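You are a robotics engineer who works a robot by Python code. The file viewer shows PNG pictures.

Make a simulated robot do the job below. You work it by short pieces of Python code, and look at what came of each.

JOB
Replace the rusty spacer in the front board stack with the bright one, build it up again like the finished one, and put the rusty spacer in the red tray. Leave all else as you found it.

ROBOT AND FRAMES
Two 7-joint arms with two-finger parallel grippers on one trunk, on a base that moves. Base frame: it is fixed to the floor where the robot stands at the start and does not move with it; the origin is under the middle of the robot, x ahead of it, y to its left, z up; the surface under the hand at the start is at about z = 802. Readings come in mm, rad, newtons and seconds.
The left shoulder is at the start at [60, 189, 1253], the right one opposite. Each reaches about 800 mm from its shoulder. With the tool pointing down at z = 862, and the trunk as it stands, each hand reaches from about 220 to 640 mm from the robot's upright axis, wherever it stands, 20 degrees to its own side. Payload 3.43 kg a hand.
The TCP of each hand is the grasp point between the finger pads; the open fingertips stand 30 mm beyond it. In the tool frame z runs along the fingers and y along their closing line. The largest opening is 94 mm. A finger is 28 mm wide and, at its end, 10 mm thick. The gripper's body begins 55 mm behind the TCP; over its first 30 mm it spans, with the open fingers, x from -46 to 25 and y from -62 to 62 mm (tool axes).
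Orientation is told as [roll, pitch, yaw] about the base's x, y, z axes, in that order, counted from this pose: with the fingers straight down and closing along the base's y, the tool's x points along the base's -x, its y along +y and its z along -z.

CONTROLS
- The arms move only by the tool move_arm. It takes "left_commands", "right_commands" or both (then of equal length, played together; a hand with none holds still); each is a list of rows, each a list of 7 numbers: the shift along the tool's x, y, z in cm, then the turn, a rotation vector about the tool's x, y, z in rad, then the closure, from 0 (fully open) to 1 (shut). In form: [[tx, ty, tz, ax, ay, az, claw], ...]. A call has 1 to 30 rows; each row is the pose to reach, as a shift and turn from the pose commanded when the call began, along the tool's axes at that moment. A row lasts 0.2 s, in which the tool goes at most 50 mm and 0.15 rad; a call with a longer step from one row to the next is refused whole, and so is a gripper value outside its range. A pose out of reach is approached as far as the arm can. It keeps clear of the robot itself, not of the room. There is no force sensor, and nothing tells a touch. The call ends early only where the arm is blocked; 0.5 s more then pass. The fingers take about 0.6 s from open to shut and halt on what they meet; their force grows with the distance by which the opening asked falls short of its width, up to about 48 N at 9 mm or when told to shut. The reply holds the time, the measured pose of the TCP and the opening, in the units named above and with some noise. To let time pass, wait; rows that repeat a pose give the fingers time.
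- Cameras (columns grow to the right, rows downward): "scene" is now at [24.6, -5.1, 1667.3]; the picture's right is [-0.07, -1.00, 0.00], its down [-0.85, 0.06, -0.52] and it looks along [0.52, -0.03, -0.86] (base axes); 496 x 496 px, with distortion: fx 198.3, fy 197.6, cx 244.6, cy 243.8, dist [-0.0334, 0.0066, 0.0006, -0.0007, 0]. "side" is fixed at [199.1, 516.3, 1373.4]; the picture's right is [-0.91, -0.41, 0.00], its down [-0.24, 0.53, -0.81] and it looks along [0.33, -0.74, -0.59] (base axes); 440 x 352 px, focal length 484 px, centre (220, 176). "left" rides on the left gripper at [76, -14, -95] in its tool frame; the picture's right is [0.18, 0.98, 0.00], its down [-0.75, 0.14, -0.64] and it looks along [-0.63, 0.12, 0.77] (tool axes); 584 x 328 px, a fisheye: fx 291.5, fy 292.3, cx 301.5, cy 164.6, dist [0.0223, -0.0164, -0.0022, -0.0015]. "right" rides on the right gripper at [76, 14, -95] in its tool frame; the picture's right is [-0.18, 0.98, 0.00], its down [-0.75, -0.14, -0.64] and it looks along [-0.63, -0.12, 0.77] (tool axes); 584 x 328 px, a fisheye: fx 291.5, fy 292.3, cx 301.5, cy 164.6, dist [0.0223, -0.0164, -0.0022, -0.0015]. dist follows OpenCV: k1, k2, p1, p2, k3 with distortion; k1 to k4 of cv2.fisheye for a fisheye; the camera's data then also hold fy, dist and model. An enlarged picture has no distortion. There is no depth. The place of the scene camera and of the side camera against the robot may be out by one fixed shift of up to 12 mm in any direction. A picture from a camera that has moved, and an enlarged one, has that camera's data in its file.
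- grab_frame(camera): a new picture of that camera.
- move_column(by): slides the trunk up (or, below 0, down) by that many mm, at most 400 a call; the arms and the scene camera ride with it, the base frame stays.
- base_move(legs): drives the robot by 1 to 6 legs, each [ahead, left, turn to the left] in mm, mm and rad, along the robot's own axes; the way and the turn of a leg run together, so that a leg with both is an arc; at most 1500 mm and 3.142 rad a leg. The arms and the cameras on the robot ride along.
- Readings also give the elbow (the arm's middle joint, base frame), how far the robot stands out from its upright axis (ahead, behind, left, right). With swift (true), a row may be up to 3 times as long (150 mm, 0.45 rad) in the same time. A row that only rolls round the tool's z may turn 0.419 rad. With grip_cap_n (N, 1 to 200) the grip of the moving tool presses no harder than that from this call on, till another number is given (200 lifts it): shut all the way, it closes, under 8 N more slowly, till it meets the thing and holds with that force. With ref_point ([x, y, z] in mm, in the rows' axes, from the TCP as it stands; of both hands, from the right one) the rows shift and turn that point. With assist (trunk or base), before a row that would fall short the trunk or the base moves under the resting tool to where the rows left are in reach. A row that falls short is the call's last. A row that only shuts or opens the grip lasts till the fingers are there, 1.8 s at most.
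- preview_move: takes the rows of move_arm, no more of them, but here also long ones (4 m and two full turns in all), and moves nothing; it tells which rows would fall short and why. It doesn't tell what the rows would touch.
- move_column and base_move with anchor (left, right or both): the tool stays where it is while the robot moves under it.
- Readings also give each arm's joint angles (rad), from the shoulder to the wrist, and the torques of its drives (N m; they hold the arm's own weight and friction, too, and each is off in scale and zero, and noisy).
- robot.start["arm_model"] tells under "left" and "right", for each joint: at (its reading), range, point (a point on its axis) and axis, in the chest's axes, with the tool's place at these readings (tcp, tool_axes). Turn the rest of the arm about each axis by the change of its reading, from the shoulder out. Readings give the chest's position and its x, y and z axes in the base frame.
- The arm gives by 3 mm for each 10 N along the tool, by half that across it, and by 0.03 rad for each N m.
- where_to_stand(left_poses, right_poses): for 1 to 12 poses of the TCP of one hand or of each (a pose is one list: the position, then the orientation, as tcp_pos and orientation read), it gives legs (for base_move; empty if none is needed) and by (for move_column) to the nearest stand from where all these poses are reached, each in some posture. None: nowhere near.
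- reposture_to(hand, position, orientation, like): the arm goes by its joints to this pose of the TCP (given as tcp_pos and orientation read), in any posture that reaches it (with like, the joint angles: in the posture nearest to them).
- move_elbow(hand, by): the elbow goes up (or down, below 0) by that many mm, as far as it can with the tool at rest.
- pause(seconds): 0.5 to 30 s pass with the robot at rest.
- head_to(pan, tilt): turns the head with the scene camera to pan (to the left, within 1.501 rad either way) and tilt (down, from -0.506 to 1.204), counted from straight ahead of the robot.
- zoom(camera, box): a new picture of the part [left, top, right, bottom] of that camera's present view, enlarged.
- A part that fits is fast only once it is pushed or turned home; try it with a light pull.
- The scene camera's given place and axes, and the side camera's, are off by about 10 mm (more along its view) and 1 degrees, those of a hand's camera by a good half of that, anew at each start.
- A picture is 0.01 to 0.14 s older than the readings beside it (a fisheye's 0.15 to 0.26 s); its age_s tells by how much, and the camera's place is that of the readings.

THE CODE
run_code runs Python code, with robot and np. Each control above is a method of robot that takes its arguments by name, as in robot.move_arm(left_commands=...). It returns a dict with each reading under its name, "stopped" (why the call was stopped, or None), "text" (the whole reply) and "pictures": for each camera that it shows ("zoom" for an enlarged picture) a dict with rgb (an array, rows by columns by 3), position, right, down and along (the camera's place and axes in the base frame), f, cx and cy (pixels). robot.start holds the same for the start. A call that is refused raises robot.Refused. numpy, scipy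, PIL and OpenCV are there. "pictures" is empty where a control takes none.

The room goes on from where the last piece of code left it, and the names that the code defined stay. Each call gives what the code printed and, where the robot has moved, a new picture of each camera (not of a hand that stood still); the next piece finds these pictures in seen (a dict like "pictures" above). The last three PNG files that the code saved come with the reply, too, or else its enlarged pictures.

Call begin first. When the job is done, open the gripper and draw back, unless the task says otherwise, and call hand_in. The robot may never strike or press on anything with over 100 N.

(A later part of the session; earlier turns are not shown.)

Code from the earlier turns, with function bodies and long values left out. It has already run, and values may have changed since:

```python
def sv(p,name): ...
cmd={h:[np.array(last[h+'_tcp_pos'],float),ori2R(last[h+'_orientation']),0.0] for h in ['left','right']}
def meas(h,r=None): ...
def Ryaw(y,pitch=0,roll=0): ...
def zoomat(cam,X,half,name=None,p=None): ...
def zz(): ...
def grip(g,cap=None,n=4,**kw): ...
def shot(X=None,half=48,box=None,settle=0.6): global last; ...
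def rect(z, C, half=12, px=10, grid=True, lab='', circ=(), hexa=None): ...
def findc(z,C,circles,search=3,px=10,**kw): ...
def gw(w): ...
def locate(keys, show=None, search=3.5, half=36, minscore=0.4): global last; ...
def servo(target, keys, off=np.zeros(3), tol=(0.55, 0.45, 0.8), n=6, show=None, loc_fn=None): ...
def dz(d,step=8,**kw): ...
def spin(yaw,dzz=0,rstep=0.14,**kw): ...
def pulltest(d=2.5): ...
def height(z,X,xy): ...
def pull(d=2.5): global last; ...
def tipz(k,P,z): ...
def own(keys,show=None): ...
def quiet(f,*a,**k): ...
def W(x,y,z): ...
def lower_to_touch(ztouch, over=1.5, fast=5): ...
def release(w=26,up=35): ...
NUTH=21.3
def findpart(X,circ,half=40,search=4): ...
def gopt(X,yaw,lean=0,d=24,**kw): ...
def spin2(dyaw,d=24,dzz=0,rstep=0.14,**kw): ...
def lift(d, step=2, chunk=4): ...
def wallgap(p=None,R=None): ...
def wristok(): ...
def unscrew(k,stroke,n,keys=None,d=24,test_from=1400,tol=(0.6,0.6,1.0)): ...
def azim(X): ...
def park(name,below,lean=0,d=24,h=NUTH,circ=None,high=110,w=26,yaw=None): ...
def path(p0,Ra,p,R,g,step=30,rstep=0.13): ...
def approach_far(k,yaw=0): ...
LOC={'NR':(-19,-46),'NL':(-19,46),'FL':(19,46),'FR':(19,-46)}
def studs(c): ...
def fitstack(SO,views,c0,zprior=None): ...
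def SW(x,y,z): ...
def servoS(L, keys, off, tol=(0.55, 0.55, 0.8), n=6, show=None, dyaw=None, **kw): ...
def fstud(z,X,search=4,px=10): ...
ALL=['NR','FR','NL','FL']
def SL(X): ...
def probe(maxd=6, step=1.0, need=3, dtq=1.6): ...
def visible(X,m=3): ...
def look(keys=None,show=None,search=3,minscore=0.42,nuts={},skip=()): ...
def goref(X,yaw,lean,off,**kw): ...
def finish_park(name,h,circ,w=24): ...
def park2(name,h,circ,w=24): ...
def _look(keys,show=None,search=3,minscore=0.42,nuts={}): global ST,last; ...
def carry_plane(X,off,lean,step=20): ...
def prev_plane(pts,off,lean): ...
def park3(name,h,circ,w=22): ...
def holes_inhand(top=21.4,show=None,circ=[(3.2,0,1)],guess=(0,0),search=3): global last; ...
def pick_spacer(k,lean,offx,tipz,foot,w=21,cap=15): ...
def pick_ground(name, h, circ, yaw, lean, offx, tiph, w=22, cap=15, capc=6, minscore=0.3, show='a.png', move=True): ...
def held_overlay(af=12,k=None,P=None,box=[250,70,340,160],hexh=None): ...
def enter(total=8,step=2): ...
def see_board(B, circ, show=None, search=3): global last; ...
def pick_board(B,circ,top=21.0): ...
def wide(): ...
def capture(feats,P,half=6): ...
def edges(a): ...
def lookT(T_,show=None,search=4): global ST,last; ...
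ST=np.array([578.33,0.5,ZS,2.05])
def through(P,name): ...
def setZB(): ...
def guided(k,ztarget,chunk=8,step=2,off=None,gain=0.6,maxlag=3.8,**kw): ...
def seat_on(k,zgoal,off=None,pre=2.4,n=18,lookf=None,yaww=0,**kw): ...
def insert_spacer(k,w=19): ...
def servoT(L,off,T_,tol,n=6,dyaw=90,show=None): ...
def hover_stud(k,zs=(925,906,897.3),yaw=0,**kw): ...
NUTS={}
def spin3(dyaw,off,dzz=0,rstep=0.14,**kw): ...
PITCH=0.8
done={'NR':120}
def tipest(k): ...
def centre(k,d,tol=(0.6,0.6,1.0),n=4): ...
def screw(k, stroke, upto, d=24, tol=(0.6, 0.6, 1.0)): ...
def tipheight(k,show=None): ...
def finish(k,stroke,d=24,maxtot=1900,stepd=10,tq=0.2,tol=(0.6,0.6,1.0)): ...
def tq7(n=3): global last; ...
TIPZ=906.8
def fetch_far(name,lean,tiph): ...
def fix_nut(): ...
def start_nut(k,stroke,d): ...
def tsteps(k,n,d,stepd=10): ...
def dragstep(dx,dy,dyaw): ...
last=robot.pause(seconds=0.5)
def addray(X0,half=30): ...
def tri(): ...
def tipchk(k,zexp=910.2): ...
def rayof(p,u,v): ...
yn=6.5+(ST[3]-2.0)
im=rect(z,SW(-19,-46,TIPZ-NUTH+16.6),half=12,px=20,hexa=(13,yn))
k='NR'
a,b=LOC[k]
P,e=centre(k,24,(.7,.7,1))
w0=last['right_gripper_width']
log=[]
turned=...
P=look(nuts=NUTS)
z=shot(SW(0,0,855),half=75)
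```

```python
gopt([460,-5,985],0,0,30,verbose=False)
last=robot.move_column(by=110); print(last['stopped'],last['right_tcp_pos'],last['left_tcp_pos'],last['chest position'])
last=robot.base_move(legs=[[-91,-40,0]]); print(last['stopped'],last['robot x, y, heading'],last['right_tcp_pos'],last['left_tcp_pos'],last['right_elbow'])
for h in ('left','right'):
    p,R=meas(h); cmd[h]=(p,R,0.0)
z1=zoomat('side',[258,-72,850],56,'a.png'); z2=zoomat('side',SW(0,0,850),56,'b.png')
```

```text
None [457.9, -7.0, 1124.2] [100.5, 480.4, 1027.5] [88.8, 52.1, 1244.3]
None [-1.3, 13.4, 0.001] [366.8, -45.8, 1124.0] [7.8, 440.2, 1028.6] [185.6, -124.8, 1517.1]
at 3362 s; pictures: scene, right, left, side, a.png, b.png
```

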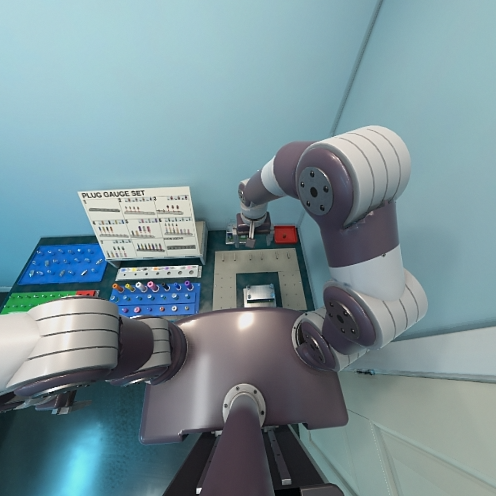

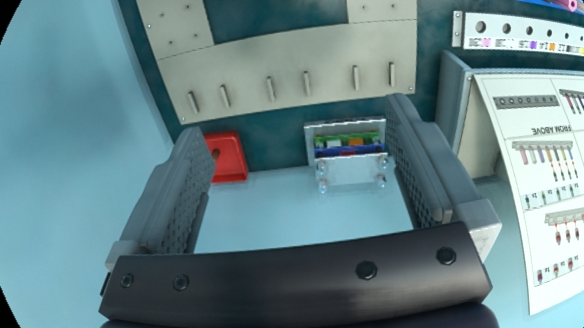

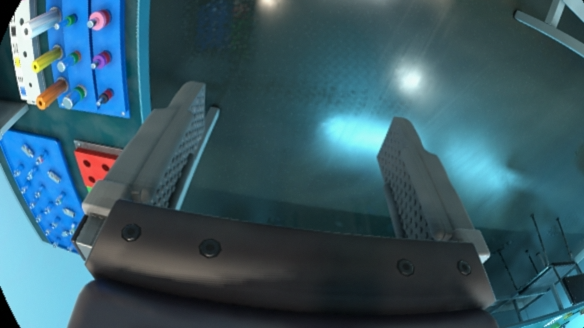

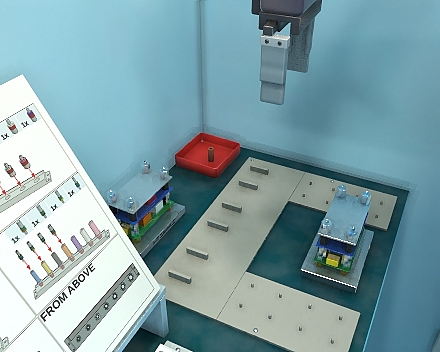

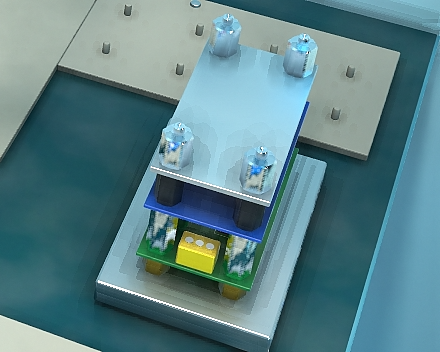

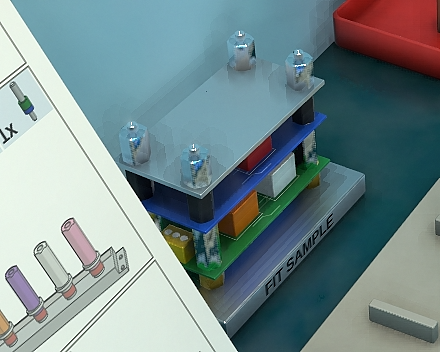

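```python
pic=robot.grab_frame(camera='scene')['pictures']['scene']
za=robot.zoom(camera='scene',box=[236,274,284,322])['pictures']['zoom']; sv(za,'a.png')
zb=zoomat('side',[566,-236,815],44,'b.png')
print(robot.start['right_tcp_pos'],robot.start['right_orientation'],robot.start['left_tcp_pos'])
import os; print(sorted([f for f in os.listdir('.') if f.endswith('.png') and 'zoom' not in f])[:80])
```

```text
[328.0, -122.3, 995.7] [-0.001, 0.002, 0.001] [375.3, 174.1, 976.5]
['a.png', 'b.png', 'c.png']
at 3362 s; pictures: a.png, b.png
```

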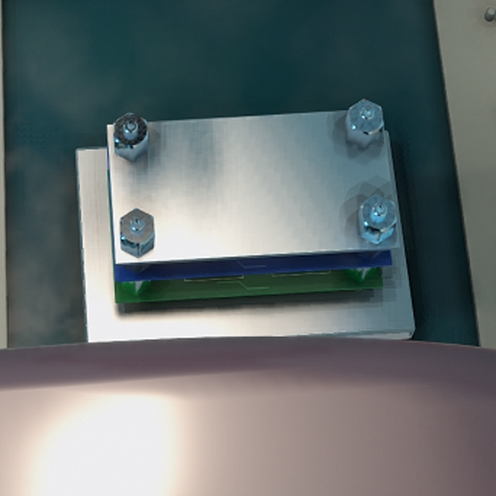

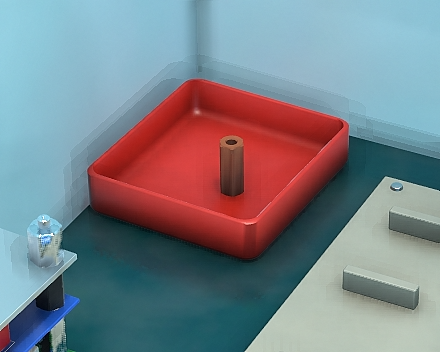

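```python
print([j['range'] for j in robot.start['arm_model']['right']['joints']] if 'joints' in robot.start['arm_model']['right'] else robot.start['arm_model']['right'])
print(last['right_joint angles'])
gopt([385,-100,1000],0,0,30,verbose=False)
for y in (60,120,155): gopt([385,-100,1000],y,0,30,verbose=False); print(last['right_joint angles'])
gopt([385,-110,900],155,0,30,step=20,verbose=False); print(last['right_joint angles'],last['right_elbow'])
z=shot([270,-72,855],half=80); sv(z,'a.png')
```

```text
{'at': [-0.24696, 0.43616, 0.47264, 2.13314, -0.00035, 0.09931, 0.24731], 'range': [[-2.25147, 2.25147], [-0.31416, 2.70526], [-0.45379, 1.65806], [0.03491, 2.56563], [-2.86234, 2.86234], [-2.00713, 0.95993], [-3.00197, 3.00197]], 'point': [[58.2, -189.0, -99.5], [58.1, -189.1, 0.5], [122.9, -172.7, 144.5], [264.9, -136.9, 214.9], [306.8, -126.3, 132.3], [324.8, -121.8, -50.7], [325.0, -121.8, -120.7]], 'axis': [[0.0015, 0.0002, -1.0], [-0.2445, 0.9696, -0.0002], [-0.2445, 0.9696, -0.0002], [-0.2445, 0.9696, -0.0002], [0.0981, 0.0245, -0.9949], [-0.2449, 0.9695, -0.0002], [0.002, 0.0002, -1.0]], 'slides': [False, False, False, False, False, False, False], 'tcp': [325.3, -121.7, -255.7], 'tool_axes': [[-1.0, 0.0, -0.002], [0.0, 1.0, 0.0002], [0.002, 0.0002, -1.0]]}
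[-0.4, 0.145, 0.426, 1.888, -0.003, 0.684, 0.403]
[-0.229, 0.325, 0.56, 1.84, 0.009, 0.419, -0.827]
[-0.229, 0.323, 0.567, 1.84, -0.003, 0.412, -1.864]
[-0.227, 0.325, 0.567, 1.834, 0.0, 0.419, -2.48]
[-0.199, 0.585, 0.677, 1.691, 0.002, 0.194, -2.505] [301.4, -126.9, 1392.3]
at 3373 s; pictures: scene, right, side, a.png
```

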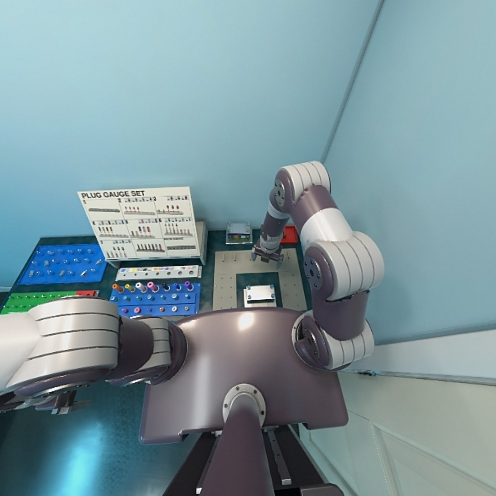

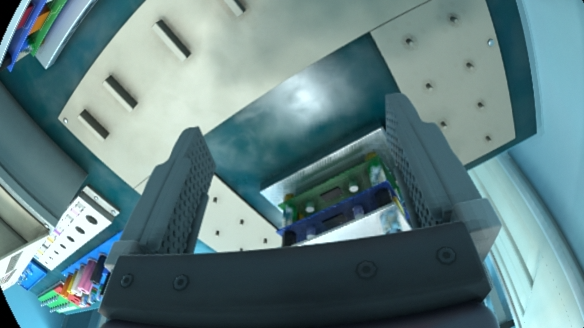

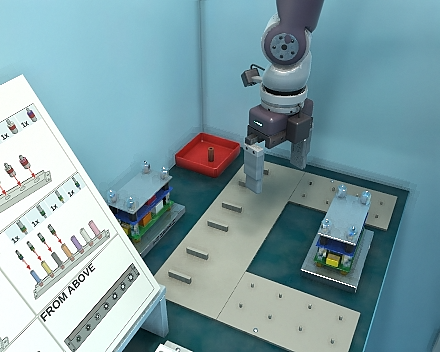

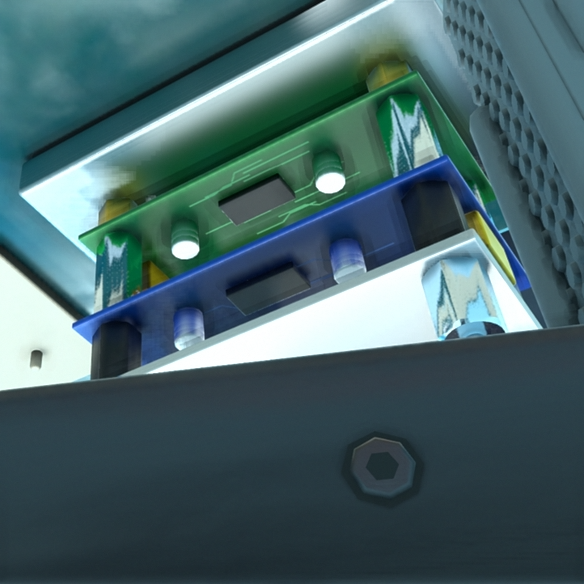

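```python
gopt([385,-110,1010],155,0,30,step=20,verbose=False)
gopt([385,-110,1010],0,0,30,verbose=False)
gopt([350,-125,1010],0,0,30,verbose=False)
last=robot.pause(seconds=1.0); print(last['right_tcp_pos'],last['right_gripper_width'],last['left_tcp_pos'],last['left_gripper_width'])
z2=zoomat('side',[575,-90,840],90,'b.png')
```

```text
[352.1, -126.5, 1039.5] 93.8 [8.1, 439.0, 1028.4] 94.1
at 3383 s; pictures: scene, right, side, b.png
```

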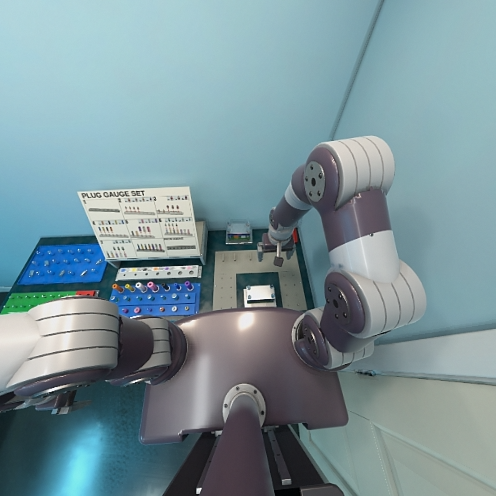

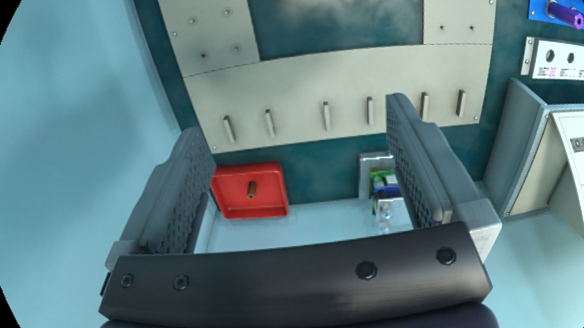

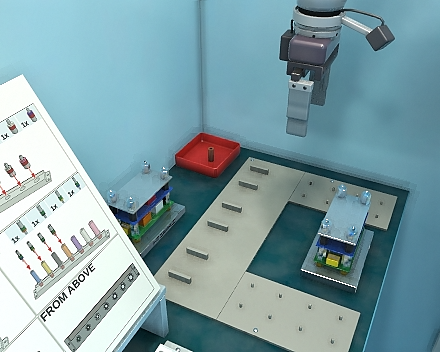

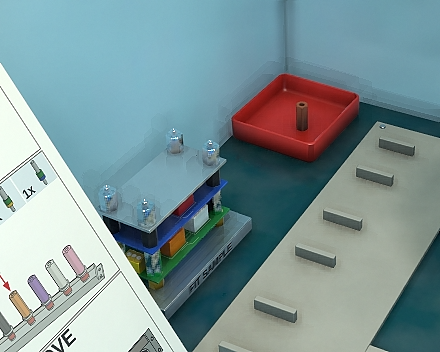

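Request:
hand_in()

```text
Handed in.
```

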